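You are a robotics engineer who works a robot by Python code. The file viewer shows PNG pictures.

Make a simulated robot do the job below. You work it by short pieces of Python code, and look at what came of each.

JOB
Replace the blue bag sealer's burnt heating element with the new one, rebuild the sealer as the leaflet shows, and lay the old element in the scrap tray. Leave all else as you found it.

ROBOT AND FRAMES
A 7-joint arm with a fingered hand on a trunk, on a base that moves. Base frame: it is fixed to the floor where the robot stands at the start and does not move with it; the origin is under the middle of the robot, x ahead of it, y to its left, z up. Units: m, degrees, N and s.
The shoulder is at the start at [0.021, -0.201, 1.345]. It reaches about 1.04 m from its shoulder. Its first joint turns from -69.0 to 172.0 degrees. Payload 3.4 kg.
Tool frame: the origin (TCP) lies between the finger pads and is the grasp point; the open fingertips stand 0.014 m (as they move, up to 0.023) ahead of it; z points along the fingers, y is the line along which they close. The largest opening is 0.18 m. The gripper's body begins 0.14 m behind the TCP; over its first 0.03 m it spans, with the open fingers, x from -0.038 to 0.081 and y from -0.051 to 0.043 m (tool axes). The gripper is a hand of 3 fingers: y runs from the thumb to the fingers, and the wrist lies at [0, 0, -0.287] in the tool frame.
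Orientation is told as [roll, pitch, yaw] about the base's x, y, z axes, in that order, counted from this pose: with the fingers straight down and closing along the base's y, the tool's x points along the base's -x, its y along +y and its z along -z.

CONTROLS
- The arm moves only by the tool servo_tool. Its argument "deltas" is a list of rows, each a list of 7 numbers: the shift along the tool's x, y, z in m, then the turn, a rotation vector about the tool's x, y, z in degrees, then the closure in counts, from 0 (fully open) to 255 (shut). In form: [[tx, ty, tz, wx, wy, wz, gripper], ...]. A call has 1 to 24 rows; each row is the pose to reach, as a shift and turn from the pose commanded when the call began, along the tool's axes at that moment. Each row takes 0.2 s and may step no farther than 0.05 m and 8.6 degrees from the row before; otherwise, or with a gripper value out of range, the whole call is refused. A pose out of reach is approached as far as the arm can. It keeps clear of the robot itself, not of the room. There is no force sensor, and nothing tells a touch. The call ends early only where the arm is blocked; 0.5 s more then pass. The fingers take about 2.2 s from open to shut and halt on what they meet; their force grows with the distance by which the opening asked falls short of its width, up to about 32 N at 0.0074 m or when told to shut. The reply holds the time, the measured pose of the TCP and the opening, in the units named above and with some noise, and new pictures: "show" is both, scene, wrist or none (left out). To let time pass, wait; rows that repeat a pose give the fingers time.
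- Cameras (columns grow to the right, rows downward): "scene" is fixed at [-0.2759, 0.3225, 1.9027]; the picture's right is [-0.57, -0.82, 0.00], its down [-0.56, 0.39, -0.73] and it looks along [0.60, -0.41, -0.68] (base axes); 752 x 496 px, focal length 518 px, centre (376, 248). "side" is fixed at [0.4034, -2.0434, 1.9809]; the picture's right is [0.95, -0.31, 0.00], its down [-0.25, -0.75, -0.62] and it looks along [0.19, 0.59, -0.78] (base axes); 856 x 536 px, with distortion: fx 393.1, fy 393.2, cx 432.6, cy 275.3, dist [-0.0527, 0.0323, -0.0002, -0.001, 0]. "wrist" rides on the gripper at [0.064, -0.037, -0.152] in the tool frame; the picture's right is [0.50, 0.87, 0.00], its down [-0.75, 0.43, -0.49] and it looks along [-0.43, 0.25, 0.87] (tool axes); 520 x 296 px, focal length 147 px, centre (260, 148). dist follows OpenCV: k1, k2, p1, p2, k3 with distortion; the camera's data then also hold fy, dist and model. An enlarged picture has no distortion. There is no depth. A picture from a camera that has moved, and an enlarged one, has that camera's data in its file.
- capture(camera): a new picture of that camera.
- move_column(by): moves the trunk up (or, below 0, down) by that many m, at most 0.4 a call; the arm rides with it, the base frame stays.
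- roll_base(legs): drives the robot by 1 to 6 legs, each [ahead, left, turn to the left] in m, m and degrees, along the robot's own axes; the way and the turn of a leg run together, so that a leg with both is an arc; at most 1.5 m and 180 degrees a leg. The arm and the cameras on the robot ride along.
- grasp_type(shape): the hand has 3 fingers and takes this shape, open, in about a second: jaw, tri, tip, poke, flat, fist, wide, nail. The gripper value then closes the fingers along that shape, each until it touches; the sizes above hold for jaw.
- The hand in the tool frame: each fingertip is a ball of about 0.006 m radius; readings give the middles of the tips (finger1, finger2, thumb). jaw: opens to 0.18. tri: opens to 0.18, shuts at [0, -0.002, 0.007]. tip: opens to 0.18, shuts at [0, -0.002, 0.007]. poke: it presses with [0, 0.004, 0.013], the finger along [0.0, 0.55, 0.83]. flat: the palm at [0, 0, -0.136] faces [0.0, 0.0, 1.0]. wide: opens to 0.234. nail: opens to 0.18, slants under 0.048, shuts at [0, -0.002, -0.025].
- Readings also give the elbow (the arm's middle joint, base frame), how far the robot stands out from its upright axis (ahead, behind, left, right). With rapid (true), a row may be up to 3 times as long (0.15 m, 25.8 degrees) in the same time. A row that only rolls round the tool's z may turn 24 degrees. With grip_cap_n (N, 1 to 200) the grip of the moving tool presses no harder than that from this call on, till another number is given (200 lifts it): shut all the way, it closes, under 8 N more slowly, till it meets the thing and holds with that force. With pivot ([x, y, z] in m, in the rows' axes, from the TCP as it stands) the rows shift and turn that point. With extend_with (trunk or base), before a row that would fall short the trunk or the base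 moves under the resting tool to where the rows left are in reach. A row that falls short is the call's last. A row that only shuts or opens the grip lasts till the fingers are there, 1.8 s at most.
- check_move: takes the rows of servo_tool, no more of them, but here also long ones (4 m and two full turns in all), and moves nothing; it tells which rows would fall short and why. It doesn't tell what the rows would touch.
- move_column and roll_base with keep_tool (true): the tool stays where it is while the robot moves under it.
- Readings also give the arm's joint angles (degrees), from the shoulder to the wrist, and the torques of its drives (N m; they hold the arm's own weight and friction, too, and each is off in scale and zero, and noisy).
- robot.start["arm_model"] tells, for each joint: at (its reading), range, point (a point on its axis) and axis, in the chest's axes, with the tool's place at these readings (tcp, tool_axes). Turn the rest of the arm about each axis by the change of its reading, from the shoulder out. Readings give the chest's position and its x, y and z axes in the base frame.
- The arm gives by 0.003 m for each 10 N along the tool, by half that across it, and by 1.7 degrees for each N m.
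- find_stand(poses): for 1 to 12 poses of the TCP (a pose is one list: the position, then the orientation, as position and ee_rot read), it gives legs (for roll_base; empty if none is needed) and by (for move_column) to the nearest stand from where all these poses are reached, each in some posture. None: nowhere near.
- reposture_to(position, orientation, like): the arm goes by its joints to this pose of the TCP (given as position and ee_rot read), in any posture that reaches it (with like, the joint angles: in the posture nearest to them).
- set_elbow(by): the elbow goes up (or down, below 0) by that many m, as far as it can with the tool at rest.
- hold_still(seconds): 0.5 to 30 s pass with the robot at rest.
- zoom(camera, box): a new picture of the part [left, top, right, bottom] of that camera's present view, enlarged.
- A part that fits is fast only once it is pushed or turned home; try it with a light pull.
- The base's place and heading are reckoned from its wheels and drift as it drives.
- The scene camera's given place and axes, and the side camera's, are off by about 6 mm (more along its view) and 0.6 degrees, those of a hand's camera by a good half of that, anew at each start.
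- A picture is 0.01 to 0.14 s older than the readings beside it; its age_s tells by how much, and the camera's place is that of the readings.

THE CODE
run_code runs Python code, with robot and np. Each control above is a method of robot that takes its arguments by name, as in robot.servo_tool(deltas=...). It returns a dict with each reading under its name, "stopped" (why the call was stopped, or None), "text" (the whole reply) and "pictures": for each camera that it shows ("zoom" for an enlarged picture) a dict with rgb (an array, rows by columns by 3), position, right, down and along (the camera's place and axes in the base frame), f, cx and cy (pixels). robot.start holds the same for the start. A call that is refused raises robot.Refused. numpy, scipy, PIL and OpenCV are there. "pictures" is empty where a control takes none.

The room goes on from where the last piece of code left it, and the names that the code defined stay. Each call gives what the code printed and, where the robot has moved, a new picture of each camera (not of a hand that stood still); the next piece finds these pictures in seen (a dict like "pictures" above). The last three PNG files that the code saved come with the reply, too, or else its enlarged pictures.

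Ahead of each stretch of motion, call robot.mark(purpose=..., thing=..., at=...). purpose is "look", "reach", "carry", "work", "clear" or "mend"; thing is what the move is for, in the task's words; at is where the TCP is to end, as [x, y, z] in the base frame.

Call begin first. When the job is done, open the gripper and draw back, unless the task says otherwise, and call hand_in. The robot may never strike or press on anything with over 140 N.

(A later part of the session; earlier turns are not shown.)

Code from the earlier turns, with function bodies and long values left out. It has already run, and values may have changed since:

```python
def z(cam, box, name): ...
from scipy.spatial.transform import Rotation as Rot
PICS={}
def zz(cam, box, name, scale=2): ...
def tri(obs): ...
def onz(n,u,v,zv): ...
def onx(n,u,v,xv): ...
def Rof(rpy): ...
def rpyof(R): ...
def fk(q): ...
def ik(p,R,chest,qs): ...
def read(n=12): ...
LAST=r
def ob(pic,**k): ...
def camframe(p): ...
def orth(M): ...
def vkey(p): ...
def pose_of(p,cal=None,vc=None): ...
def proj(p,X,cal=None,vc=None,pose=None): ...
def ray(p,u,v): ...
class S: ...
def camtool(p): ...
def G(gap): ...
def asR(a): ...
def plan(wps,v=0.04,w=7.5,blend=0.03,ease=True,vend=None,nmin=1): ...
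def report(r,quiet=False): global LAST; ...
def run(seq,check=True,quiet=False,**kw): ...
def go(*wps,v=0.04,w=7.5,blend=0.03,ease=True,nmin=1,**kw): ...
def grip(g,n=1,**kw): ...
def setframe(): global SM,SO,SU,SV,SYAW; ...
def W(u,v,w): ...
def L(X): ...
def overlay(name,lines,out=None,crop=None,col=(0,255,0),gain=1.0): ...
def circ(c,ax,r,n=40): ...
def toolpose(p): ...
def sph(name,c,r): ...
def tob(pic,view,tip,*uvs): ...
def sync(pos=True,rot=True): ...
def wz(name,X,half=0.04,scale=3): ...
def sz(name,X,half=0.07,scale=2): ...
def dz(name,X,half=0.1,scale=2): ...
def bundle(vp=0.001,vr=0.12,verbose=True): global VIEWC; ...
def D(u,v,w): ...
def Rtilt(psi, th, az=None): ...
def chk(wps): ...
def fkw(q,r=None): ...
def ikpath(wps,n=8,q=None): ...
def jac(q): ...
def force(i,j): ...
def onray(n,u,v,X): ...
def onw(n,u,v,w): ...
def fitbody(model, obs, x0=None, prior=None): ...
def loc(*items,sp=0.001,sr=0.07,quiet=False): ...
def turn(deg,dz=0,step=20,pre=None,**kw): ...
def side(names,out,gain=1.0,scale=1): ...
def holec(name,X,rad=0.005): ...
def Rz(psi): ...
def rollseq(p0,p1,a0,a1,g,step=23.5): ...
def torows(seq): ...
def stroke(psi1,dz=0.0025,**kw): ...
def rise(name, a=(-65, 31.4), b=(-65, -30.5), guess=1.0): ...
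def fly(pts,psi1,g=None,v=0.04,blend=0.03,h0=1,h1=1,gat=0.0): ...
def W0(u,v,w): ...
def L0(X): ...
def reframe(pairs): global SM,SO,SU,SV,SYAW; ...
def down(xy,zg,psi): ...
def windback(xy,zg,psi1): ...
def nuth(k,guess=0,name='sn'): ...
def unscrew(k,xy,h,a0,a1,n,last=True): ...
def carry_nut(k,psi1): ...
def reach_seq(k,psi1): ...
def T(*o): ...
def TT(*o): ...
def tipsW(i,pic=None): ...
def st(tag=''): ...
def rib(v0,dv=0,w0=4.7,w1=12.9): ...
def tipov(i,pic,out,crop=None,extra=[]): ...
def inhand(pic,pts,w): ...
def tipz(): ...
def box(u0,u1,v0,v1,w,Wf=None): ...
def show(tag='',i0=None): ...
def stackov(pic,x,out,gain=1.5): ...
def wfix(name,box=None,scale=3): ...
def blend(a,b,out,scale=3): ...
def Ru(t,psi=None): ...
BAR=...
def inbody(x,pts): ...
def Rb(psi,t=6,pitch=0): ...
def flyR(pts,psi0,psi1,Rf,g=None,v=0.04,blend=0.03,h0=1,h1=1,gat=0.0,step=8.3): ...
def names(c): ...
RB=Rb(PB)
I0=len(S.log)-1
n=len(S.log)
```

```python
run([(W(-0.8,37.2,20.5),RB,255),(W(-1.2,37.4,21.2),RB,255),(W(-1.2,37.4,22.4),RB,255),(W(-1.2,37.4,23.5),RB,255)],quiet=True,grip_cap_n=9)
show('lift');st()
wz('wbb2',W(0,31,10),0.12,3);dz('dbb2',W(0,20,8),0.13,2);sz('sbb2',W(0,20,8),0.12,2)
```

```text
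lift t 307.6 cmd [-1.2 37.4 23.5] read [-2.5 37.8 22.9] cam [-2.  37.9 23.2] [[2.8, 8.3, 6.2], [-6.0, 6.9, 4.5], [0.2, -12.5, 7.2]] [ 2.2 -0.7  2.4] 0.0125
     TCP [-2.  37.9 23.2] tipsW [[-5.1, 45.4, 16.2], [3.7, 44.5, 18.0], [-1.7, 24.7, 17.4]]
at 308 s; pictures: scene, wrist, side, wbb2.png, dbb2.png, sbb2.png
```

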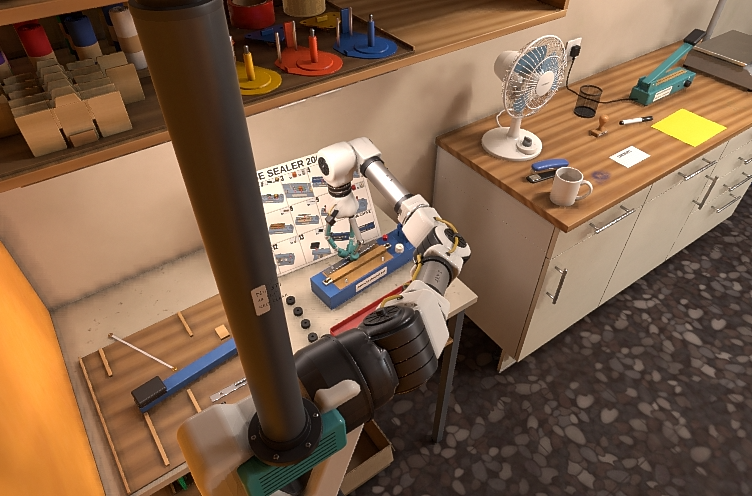

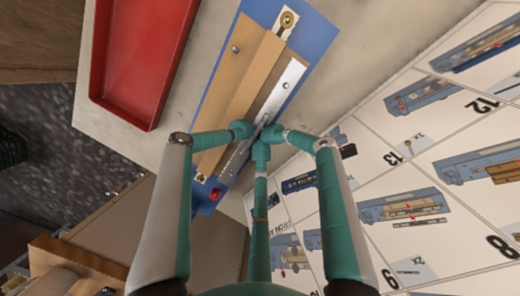

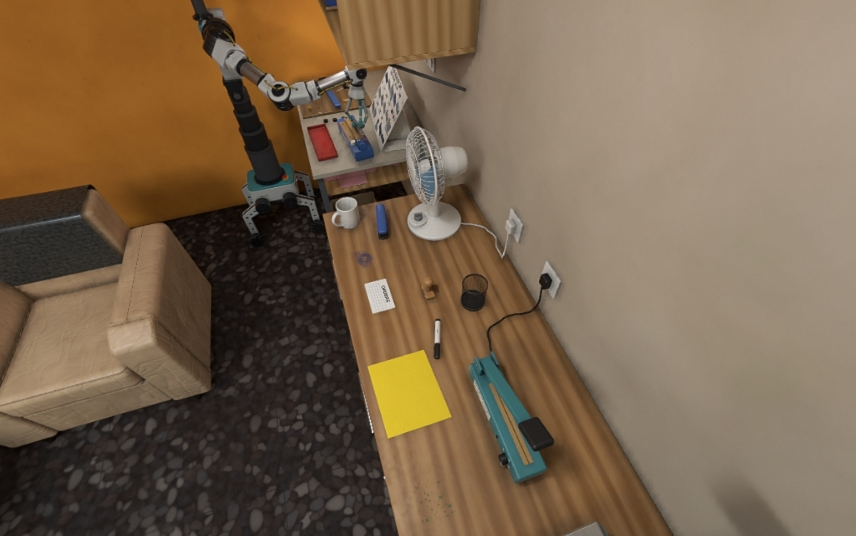

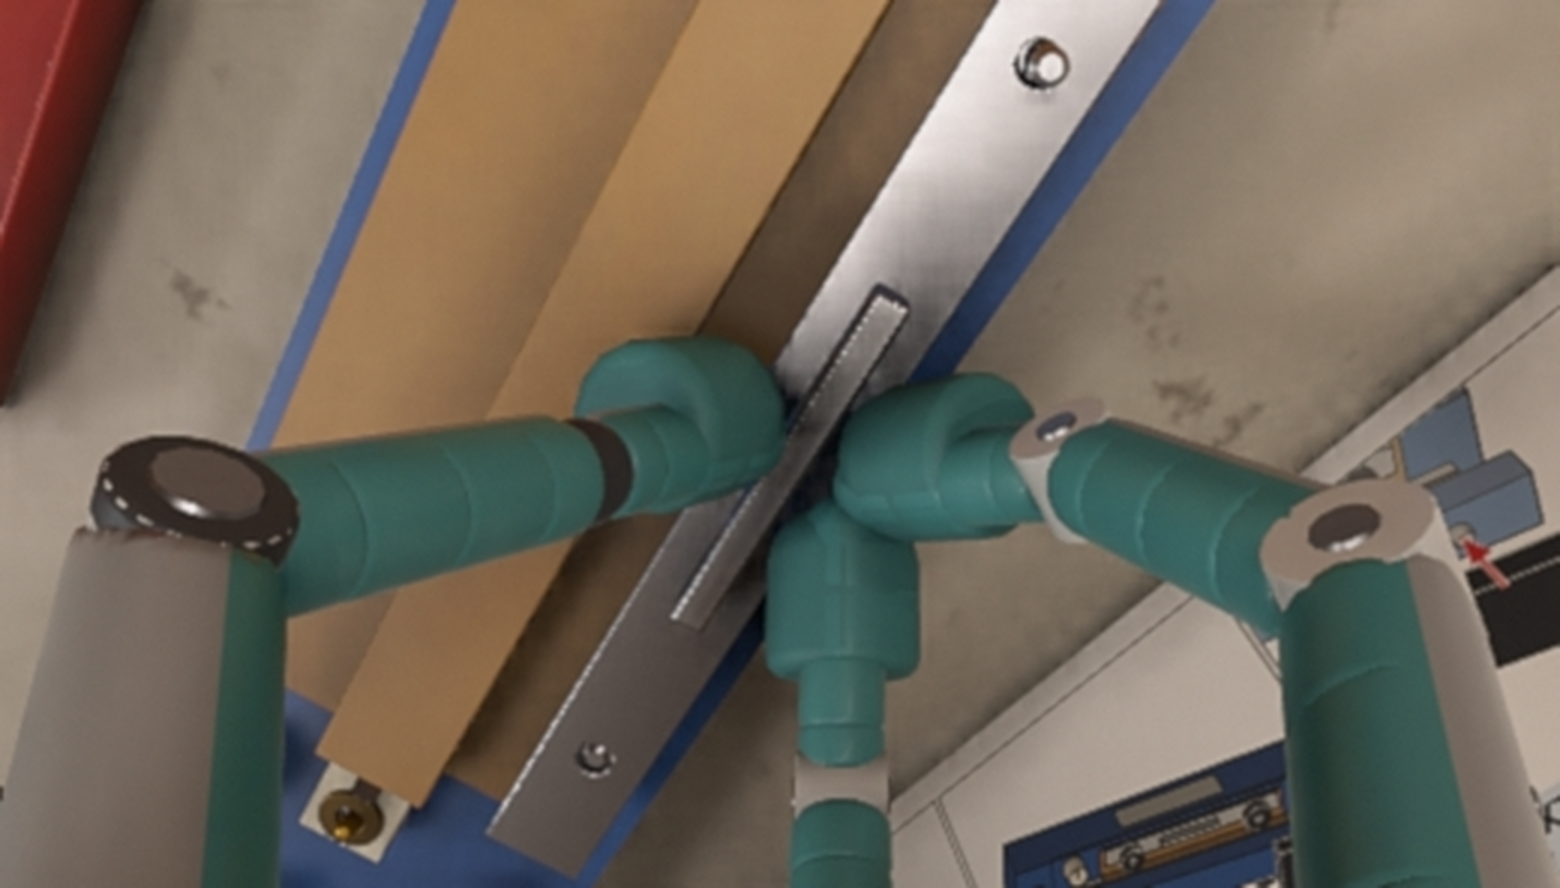

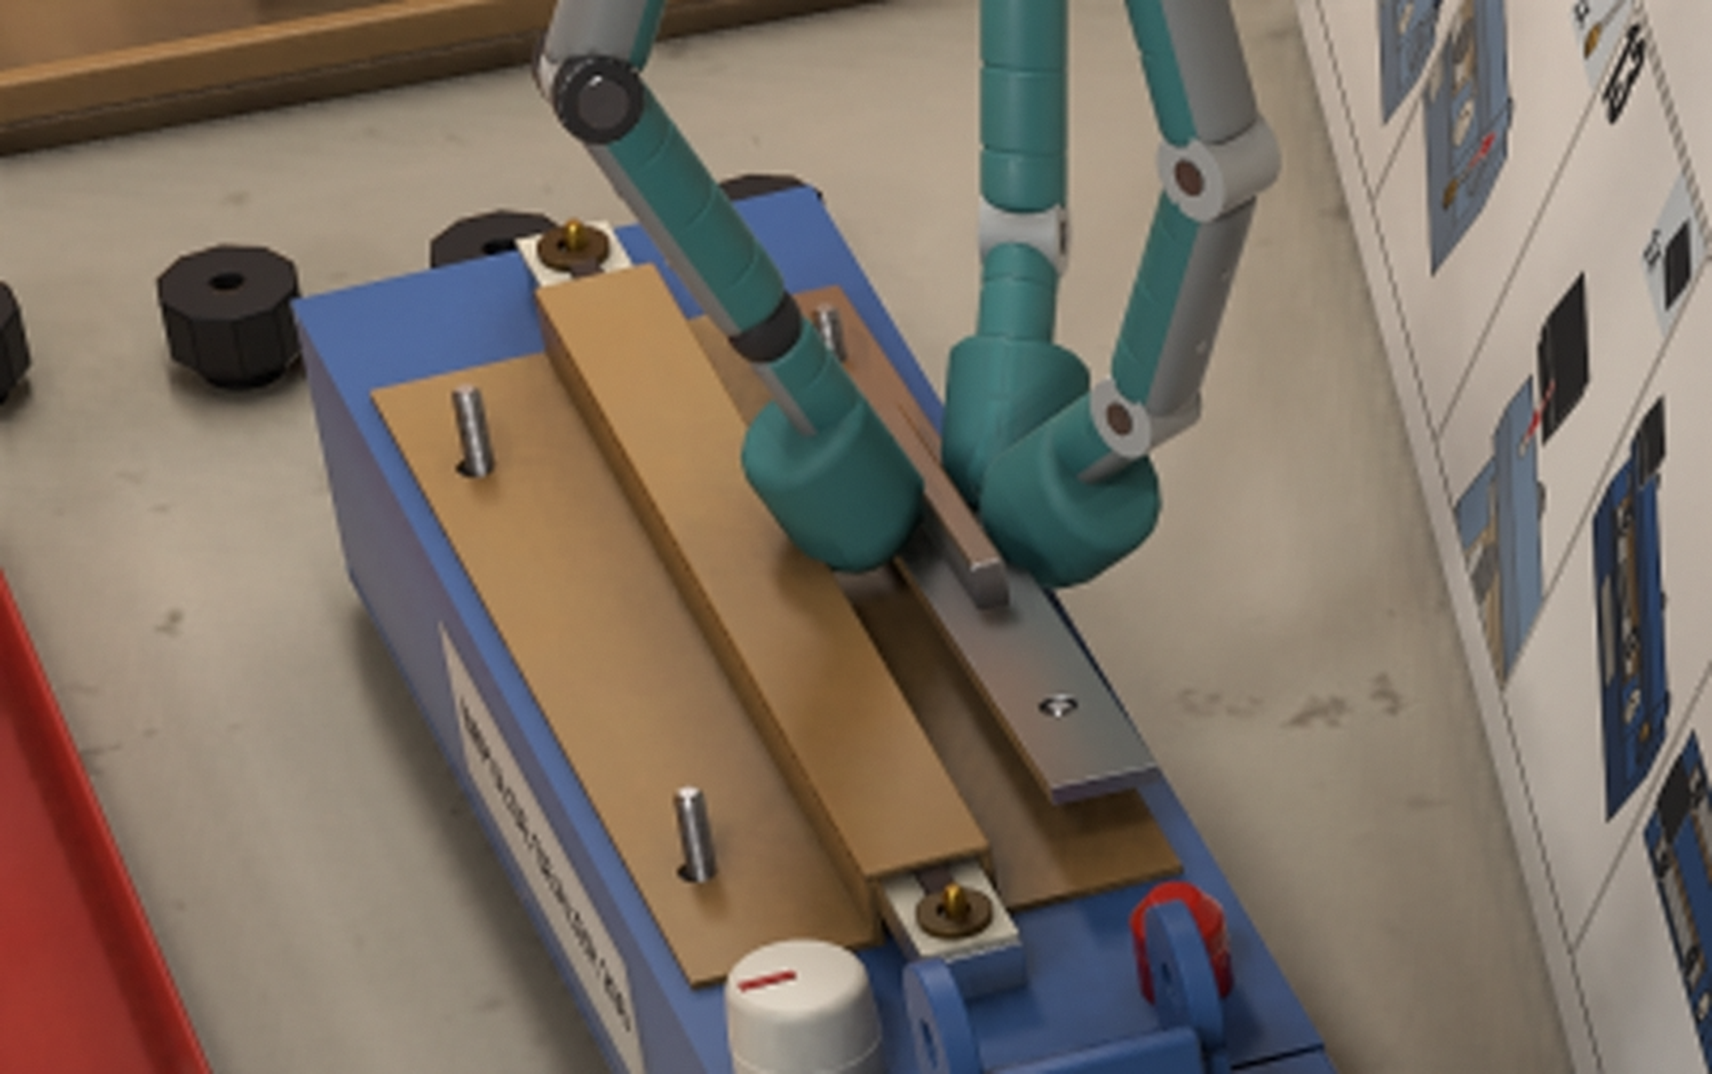

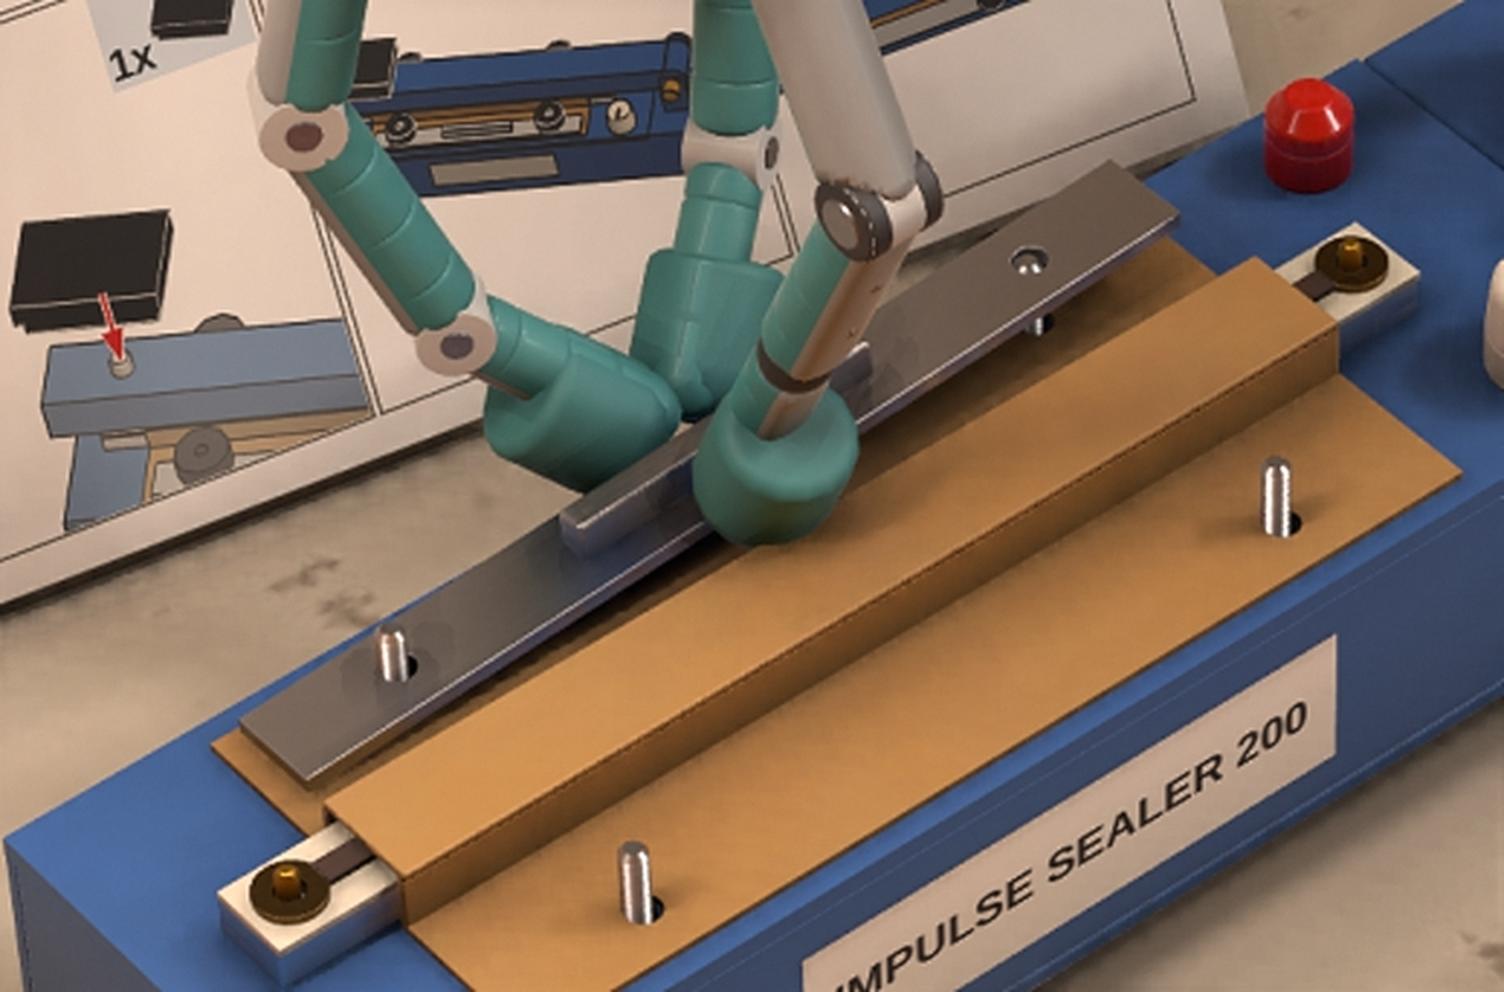

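```python
run([(W(-1.7,37.5,24.7),RB,255),(W(-1.9,37.5,26.0),RB,255),(W(-2.0,37.5,27.5),RB,255)],quiet=True,grip_cap_n=9)
show('lift');st()
wz('wbb3',W(0,31,14),0.12,3);dz('dbb3',W(0,20,8),0.13,2);sz('sbb3',W(0,20,8),0.12,2)
```

```text
lift t 308.6 cmd [-2.  37.5 27.5] read [-3.3 38.6 26.9] cam [-1.7 38.1 25.3] [[2.7, 7.2, 6.0], [-6.0, 6.9, 4.5], [0.2, -12.5, 7.2]] [-0.2 -0.7  2.5] 0.0124
     TCP [-1.7 38.1 25.3] tipsW [[-4.6, 44.5, 18.6], [4.1, 44.7, 20.1], [-1.4, 24.9, 19.5]]
at 309 s; pictures: scene, wrist, side, wbb3.png, dbb3.png, sbb3.png
```

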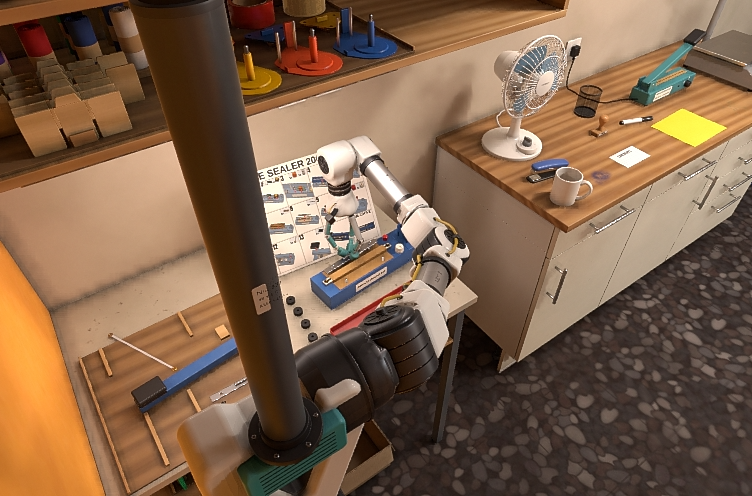

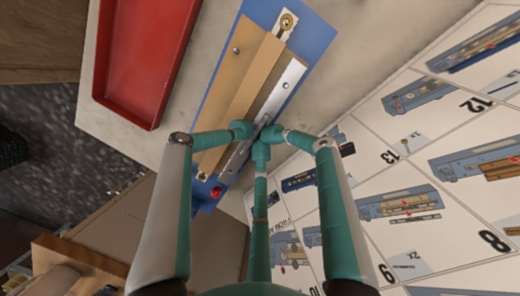

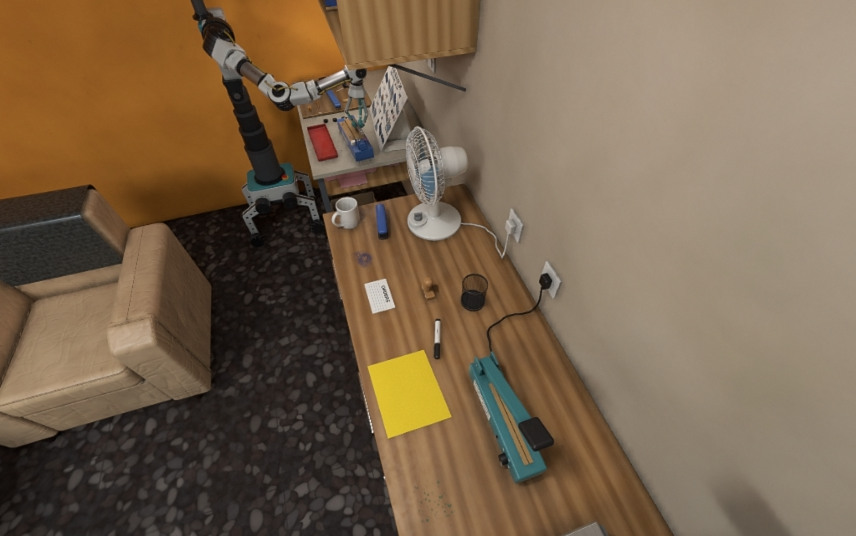

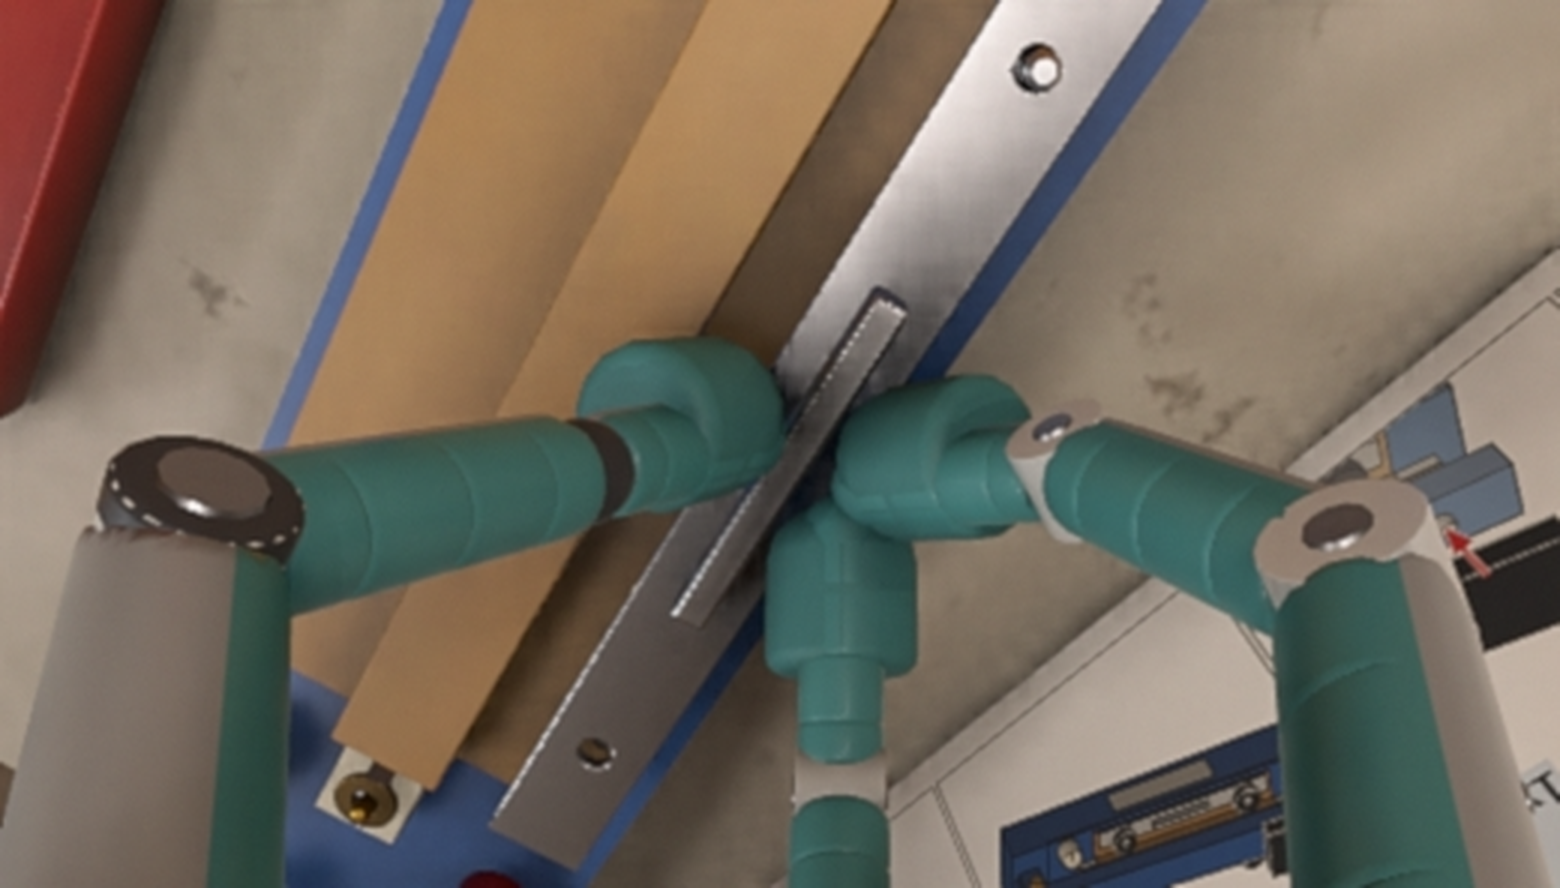

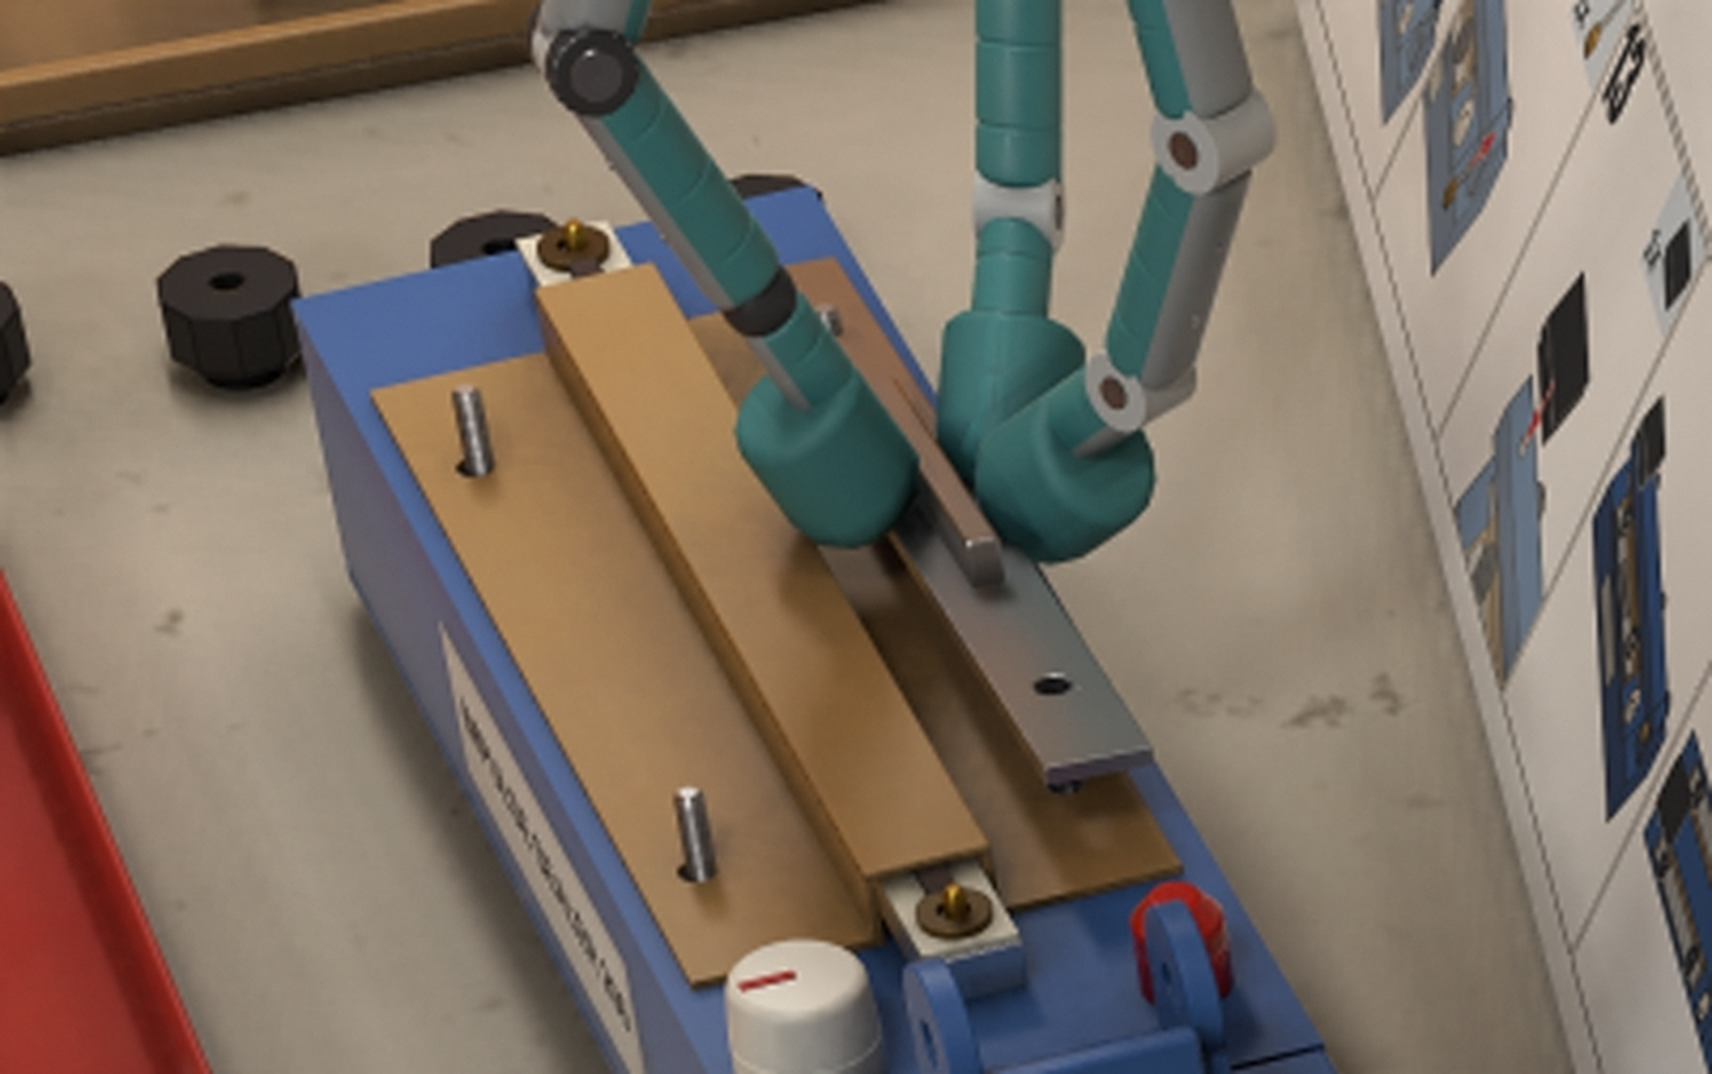

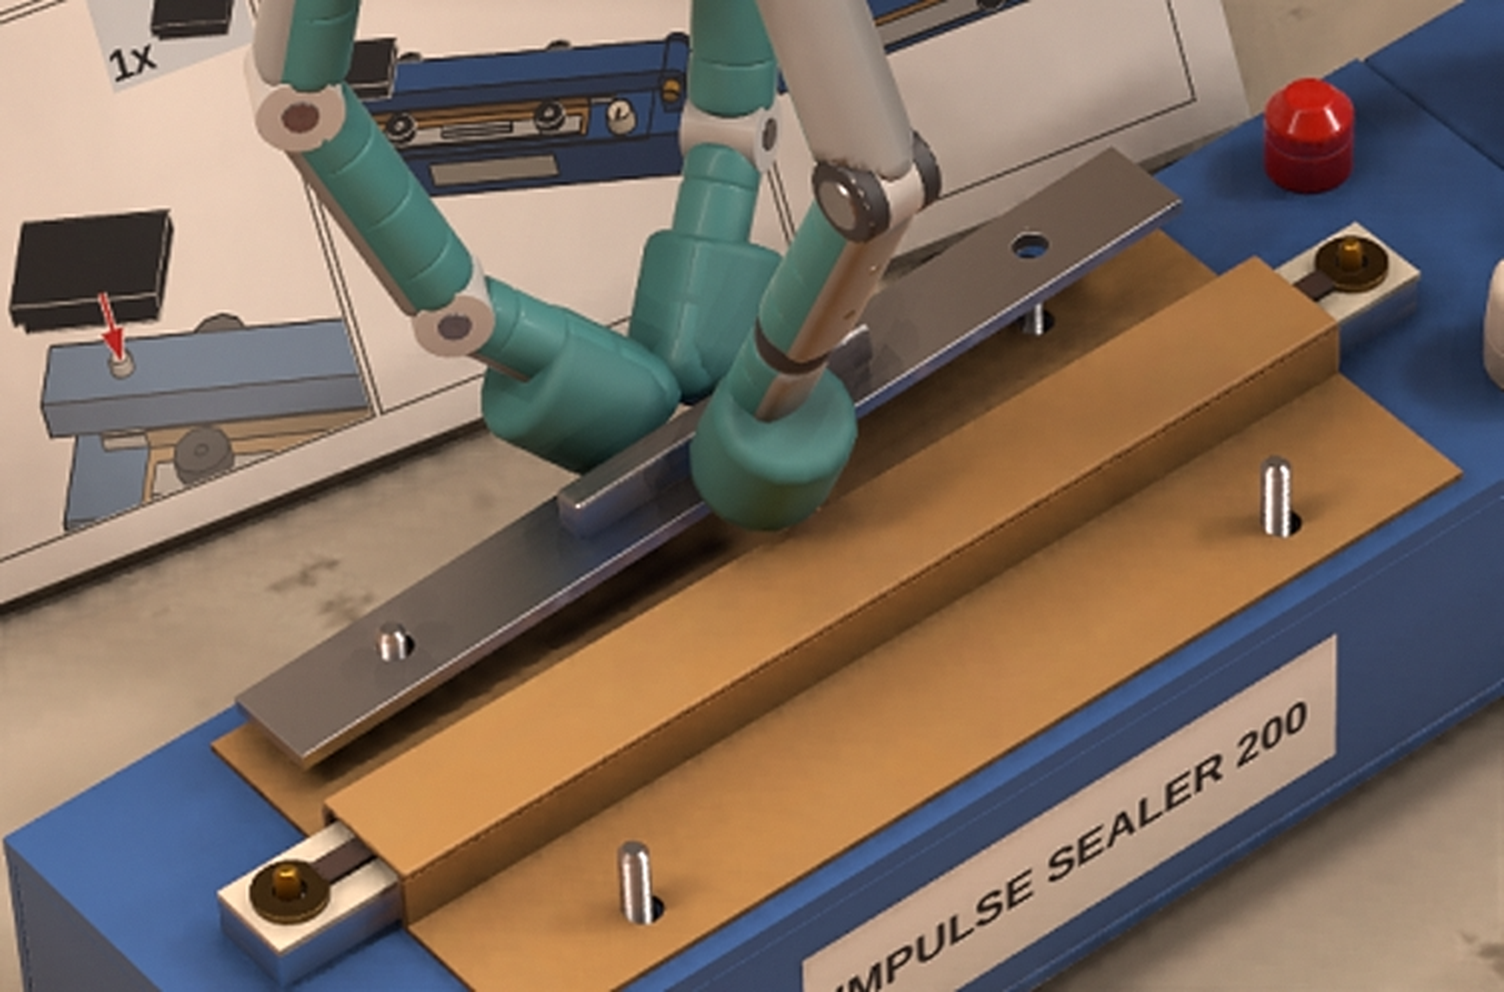

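```python
obs=[('sbb3','iL',236,703),('sbb3','oL',304,758),('sbb3','oR',1181,201),('sbb3','iR',1112,148),('sbb3','hR',1030,245),('sbb3','rL',557,493),('sbb3','rLo',578,509),
('dbb3','oR',1047,768),('dbb3','iR',1151,750),('dbb3','iL',833,258),('dbb3','hR',1052,684),('dbb3','rR',999,541),('dbb3','rRo',966,546),
('wbb3','oR',491,822),('wbb3','iR',577,868),('wbb3','hR',596,753),('wbb3','hL',1037,69),('wbb3','rL',906,310),('wbb3','rLo',874,292),('wbb3','rRo',672,613),('wbb3','rR',700,626)]
xb=fitbody(BAR,obs,x0=[0,31,10,0,-3,0])
print(inbody(xb,[L(t) for t in tipsW(-1,'wbb3')]))
tp,tR=toolpose(PICS['wbb3']);print(L(tp))
for i in (-3,-1):
    pass
from IPython.display import display
```

```text
fit [ 0.24 30.45 10.16 -3.28 -3.2   0.2 ] sd [0.12 0.17 0.14 0.83 0.11 0.1 ] res [ -3.  -3.  -3.   1.  -0.  -2.  -2.  -0.  -1.   2.  -5.  -2.  -3.   1.   0.   3.   5.   1.   2.   1.   3.   5.   5.  -2.   2.  -0.  -8.   4.  -5.   1.  -6.
  -2.  -5. -11.   2.  -2.  -3.  -7.  -9.   1.  -3.   6.]
[[-4.3, 13.6, 9.4], [4.5, 13.7, 10.5], [-1.1, -6.1, 9.1]]
[-1.6584 38.1312 25.3224]
Traceback (most recent call last):
  File "code150", line 9, in <module>
    from IPython.display import display
ModuleNotFoundError: No module named 'IPython'
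at 309 s; pictures: none, as the robot has not moved
```

View /workdir/runs/start0/wfb.png

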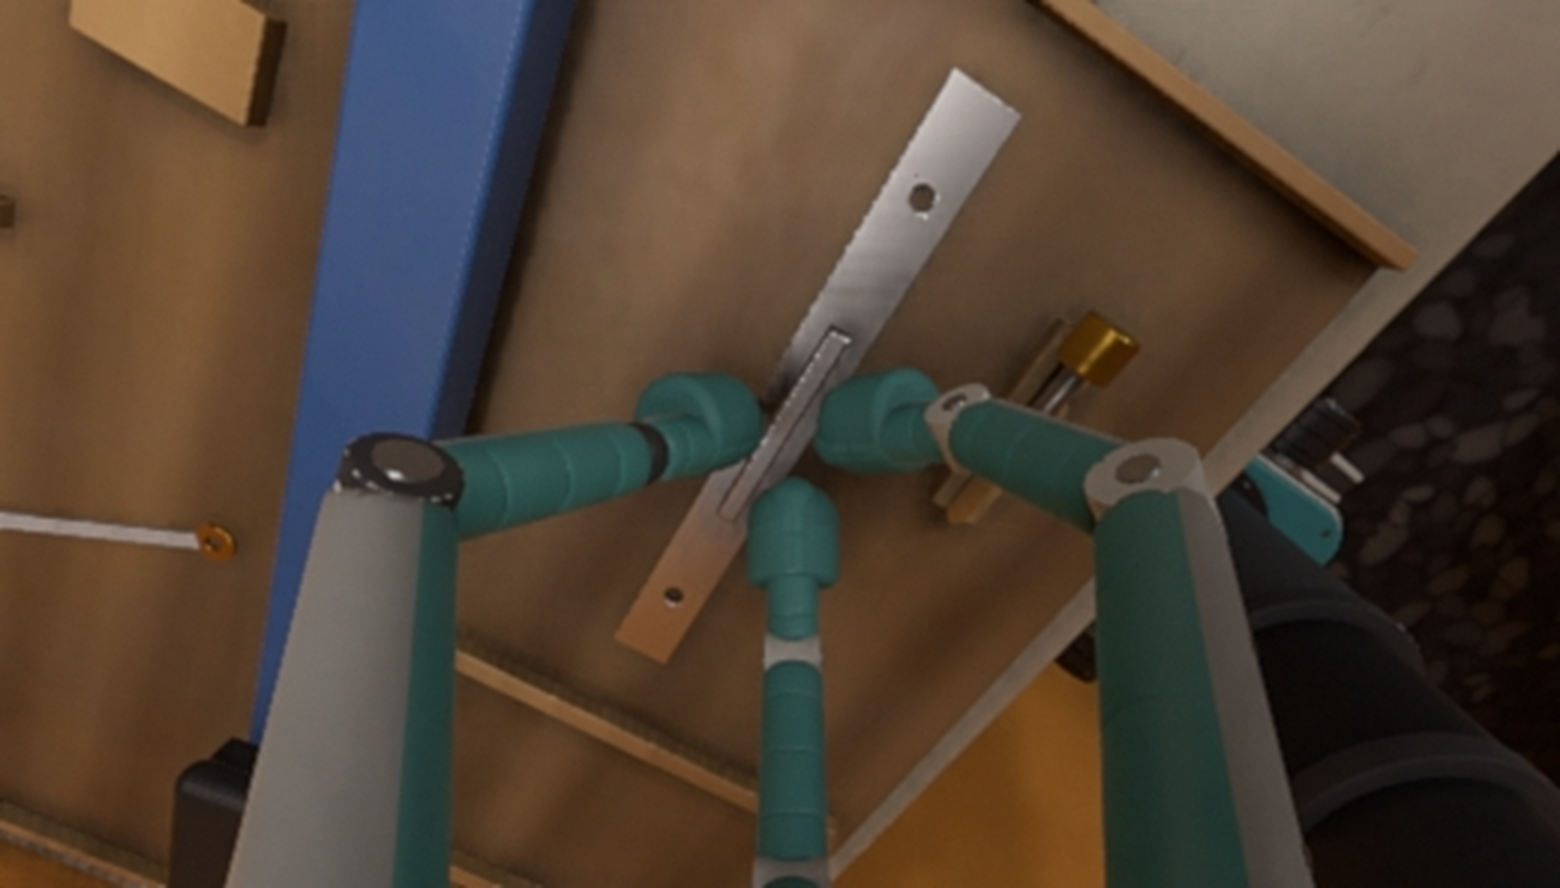

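```python
def Rzw(a): return Rot.from_rotvec([0,0,np.radians(a)]).as_matrix()
Rbar=SM@Rot.from_rotvec(np.radians(xb[3:])).as_matrix();pbar=W(*xb[:3])
Rin=S.R.T@Rbar;pin_=S.R.T@(pbar-S.p)
Rt_bar=Rzw(91.6);pt_bar=np.array([0.486,0.192,0.8329])
Rend=Rt_bar@Rin.T;pend=pt_bar-Rend@pin_
print(pend,rpyof(Rend))
dpsi=91.6-(SYAW-90+xb[5])
corr=Rot.from_matrix(Rend@(Rzw(dpsi)@RB).T).as_rotvec();print(dpsi,np.degrees(corr))
Rf=lambda psi,s: Rot.from_rotvec(corr*s).as_matrix()@Rzw(psi)@RB
lift=[(W(-2.0,37.5,w),RB,255) for w in (29.5,32,35.5,40)]
p0,R0_=S.p,S.R
S.p=lift[-1][0]
seq=flyR([W(-8,33,52),np.array([0.55,-0.06,0.94]),pend+[0,-0.03,0.06],pend+[0,0,0.012]],0,dpsi,Rf,v=0.03,blend=0.04,h0=2,h1=2)
S.p=p0
seq=lift+seq;print(len(seq))
for p,R,g in seq[::2]:
    e=[(p+R@(pin_+Rin@np.array([s*0.09,0,0.0016]))).round(3) for s in (-1,1)];print(p.round(3),rpyof(R).round(0),e)
ikpath([(p,R) for p,R,g in seq[3::4]]+[(pend,Rend)],n=3)
```

```text
[0.48   0.1906 0.8507] [-2.6118  3.0875 93.4634]
175.77213539148897 [-3.283   3.1974 -0.0001]
30
[ 0.616 -0.203  0.915] [ -6.   0. -82.] [array([ 0.6  , -0.117,  0.895]), array([ 0.619, -0.295,  0.905])]
[ 0.616 -0.203  0.921] [ -6.   0. -82.] [array([ 0.6  , -0.117,  0.901]), array([ 0.619, -0.295,  0.911])]
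[ 0.615 -0.202  0.928] [ -6.   0. -82.] [array([ 0.599, -0.115,  0.908]), array([ 0.617, -0.294,  0.918])]
[ 0.604 -0.183  0.938] [ -6.  -0. -74.] [array([ 0.577, -0.1  ,  0.917]), array([ 0.62 , -0.274,  0.927])]
[ 0.589 -0.147  0.939] [ -7.  -0. -58.] [array([ 0.539, -0.075,  0.918]), array([ 0.628, -0.231,  0.928])]
[ 0.573 -0.112  0.939] [ -7.   0. -42.] [array([ 0.505, -0.056,  0.919]), array([ 0.634, -0.181,  0.929])]
[ 0.557 -0.076  0.939] [ -7.   0. -26.] [array([ 0.476, -0.041,  0.919]), array([ 0.635, -0.125,  0.928])]
[ 0.544 -0.039  0.937] [ -8.   1. -11.] [array([ 0.456, -0.028,  0.918]), array([ 0.632, -0.065,  0.925])]
[ 0.532 -0.002  0.932] [-7.  2.  5.] [array([ 0.444, -0.015,  0.914]), array([ 0.623, -0.003,  0.919])]
[0.52  0.035 0.927] [-7.  2. 21.] [array([ 0.439, -0.002,  0.911]), array([0.608, 0.059, 0.913])]
[0.508 0.072 0.922] [-6.  3. 37.] [array([0.44 , 0.014, 0.907]), array([0.586, 0.12 , 0.907])]
[0.496 0.109 0.918] [-6.  4. 53.] [array([0.447, 0.035, 0.902]), array([0.558, 0.176, 0.901])]
[0.485 0.146 0.911] [-4.  4. 69.] [array([0.457, 0.061, 0.896]), array([0.526, 0.228, 0.895])]
[0.48  0.175 0.887] [-3.  3. 85.] [array([0.476, 0.086, 0.871]), array([0.496, 0.265, 0.871])]
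[0.48  0.189 0.865] [-3.  3. 93.] [array([0.489, 0.1  , 0.849]), array([0.483, 0.28 , 0.849])]
[ 0.616 -0.203  0.926] [  54.   50.  -29.   68. -125.  112.  172.] 0.0 elbow [ 0.3  -0.24  1.13]
[ 0.597 -0.165  0.938] [  53.   51.  -31.   77. -122.  115.  164.] 0.0 elbow [ 0.29 -0.24  1.13]
[ 0.565 -0.094  0.939] [  53.   52.  -38.   91. -118.  115.  148.] 0.0 elbow [ 0.29 -0.24  1.13]
[ 0.537 -0.02   0.935] [  54.   49.  -44.  102. -116.  115.  130.] 0.0 elbow [ 0.31 -0.23  1.12]
[0.514 0.054 0.925] [  56.   44.  -51.  108. -116.  114.  111.] 0.0 elbow [ 0.33 -0.2   1.11]
[0.49  0.128 0.915] [  58.   38.  -57.  112. -116.  112.   90.] 0.0 elbow [ 0.36 -0.17  1.1 ]
[0.48  0.184 0.874] [  58.   33.  -65.  110. -118.  105.   63.] 0.0 elbow [ 0.37 -0.14  1.09]
[0.48  0.191 0.851] [  57.   32.  -66.  109. -120.  103.   63.] 0.0 elbow [ 0.37 -0.13  1.08]
at 309 s; pictures: none, as the robot has not moved
```

```python
robot.mark(purpose='carry',thing='back clamp bar',at=[float(x) for x in pend.round(4)])
run(seq,quiet=False,grip_cap_n=9);S.psi=93.4
wz('wbb4',pend,0.15,3);dz('dbb4',pend,0.16,2)
```

```text
t 315.7 stop None | cmd [0.48   0.1906 0.8627] [-2.6  3.1 93.5] | read-cmd [-1.4  1.2 -0. ] cam-cmd [-1.8  0.1 -1.5] [-0.09  0.33  0.4 ]
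  gap 0.0123 tips [[2.7, 7.2, 6.0], [-6.0, 6.9, 4.5], [0.2, -12.5, 7.2]] q [68.0, 33.3, -78.2, 108.6, -112.6, 96.9, 68.3] tq [19.02, 1.2, 8.87, 3.33, 0.86, 0.04, -0.04]
at 316 s; pictures: scene, wrist, side, wbb4.png, dbb4.png
```

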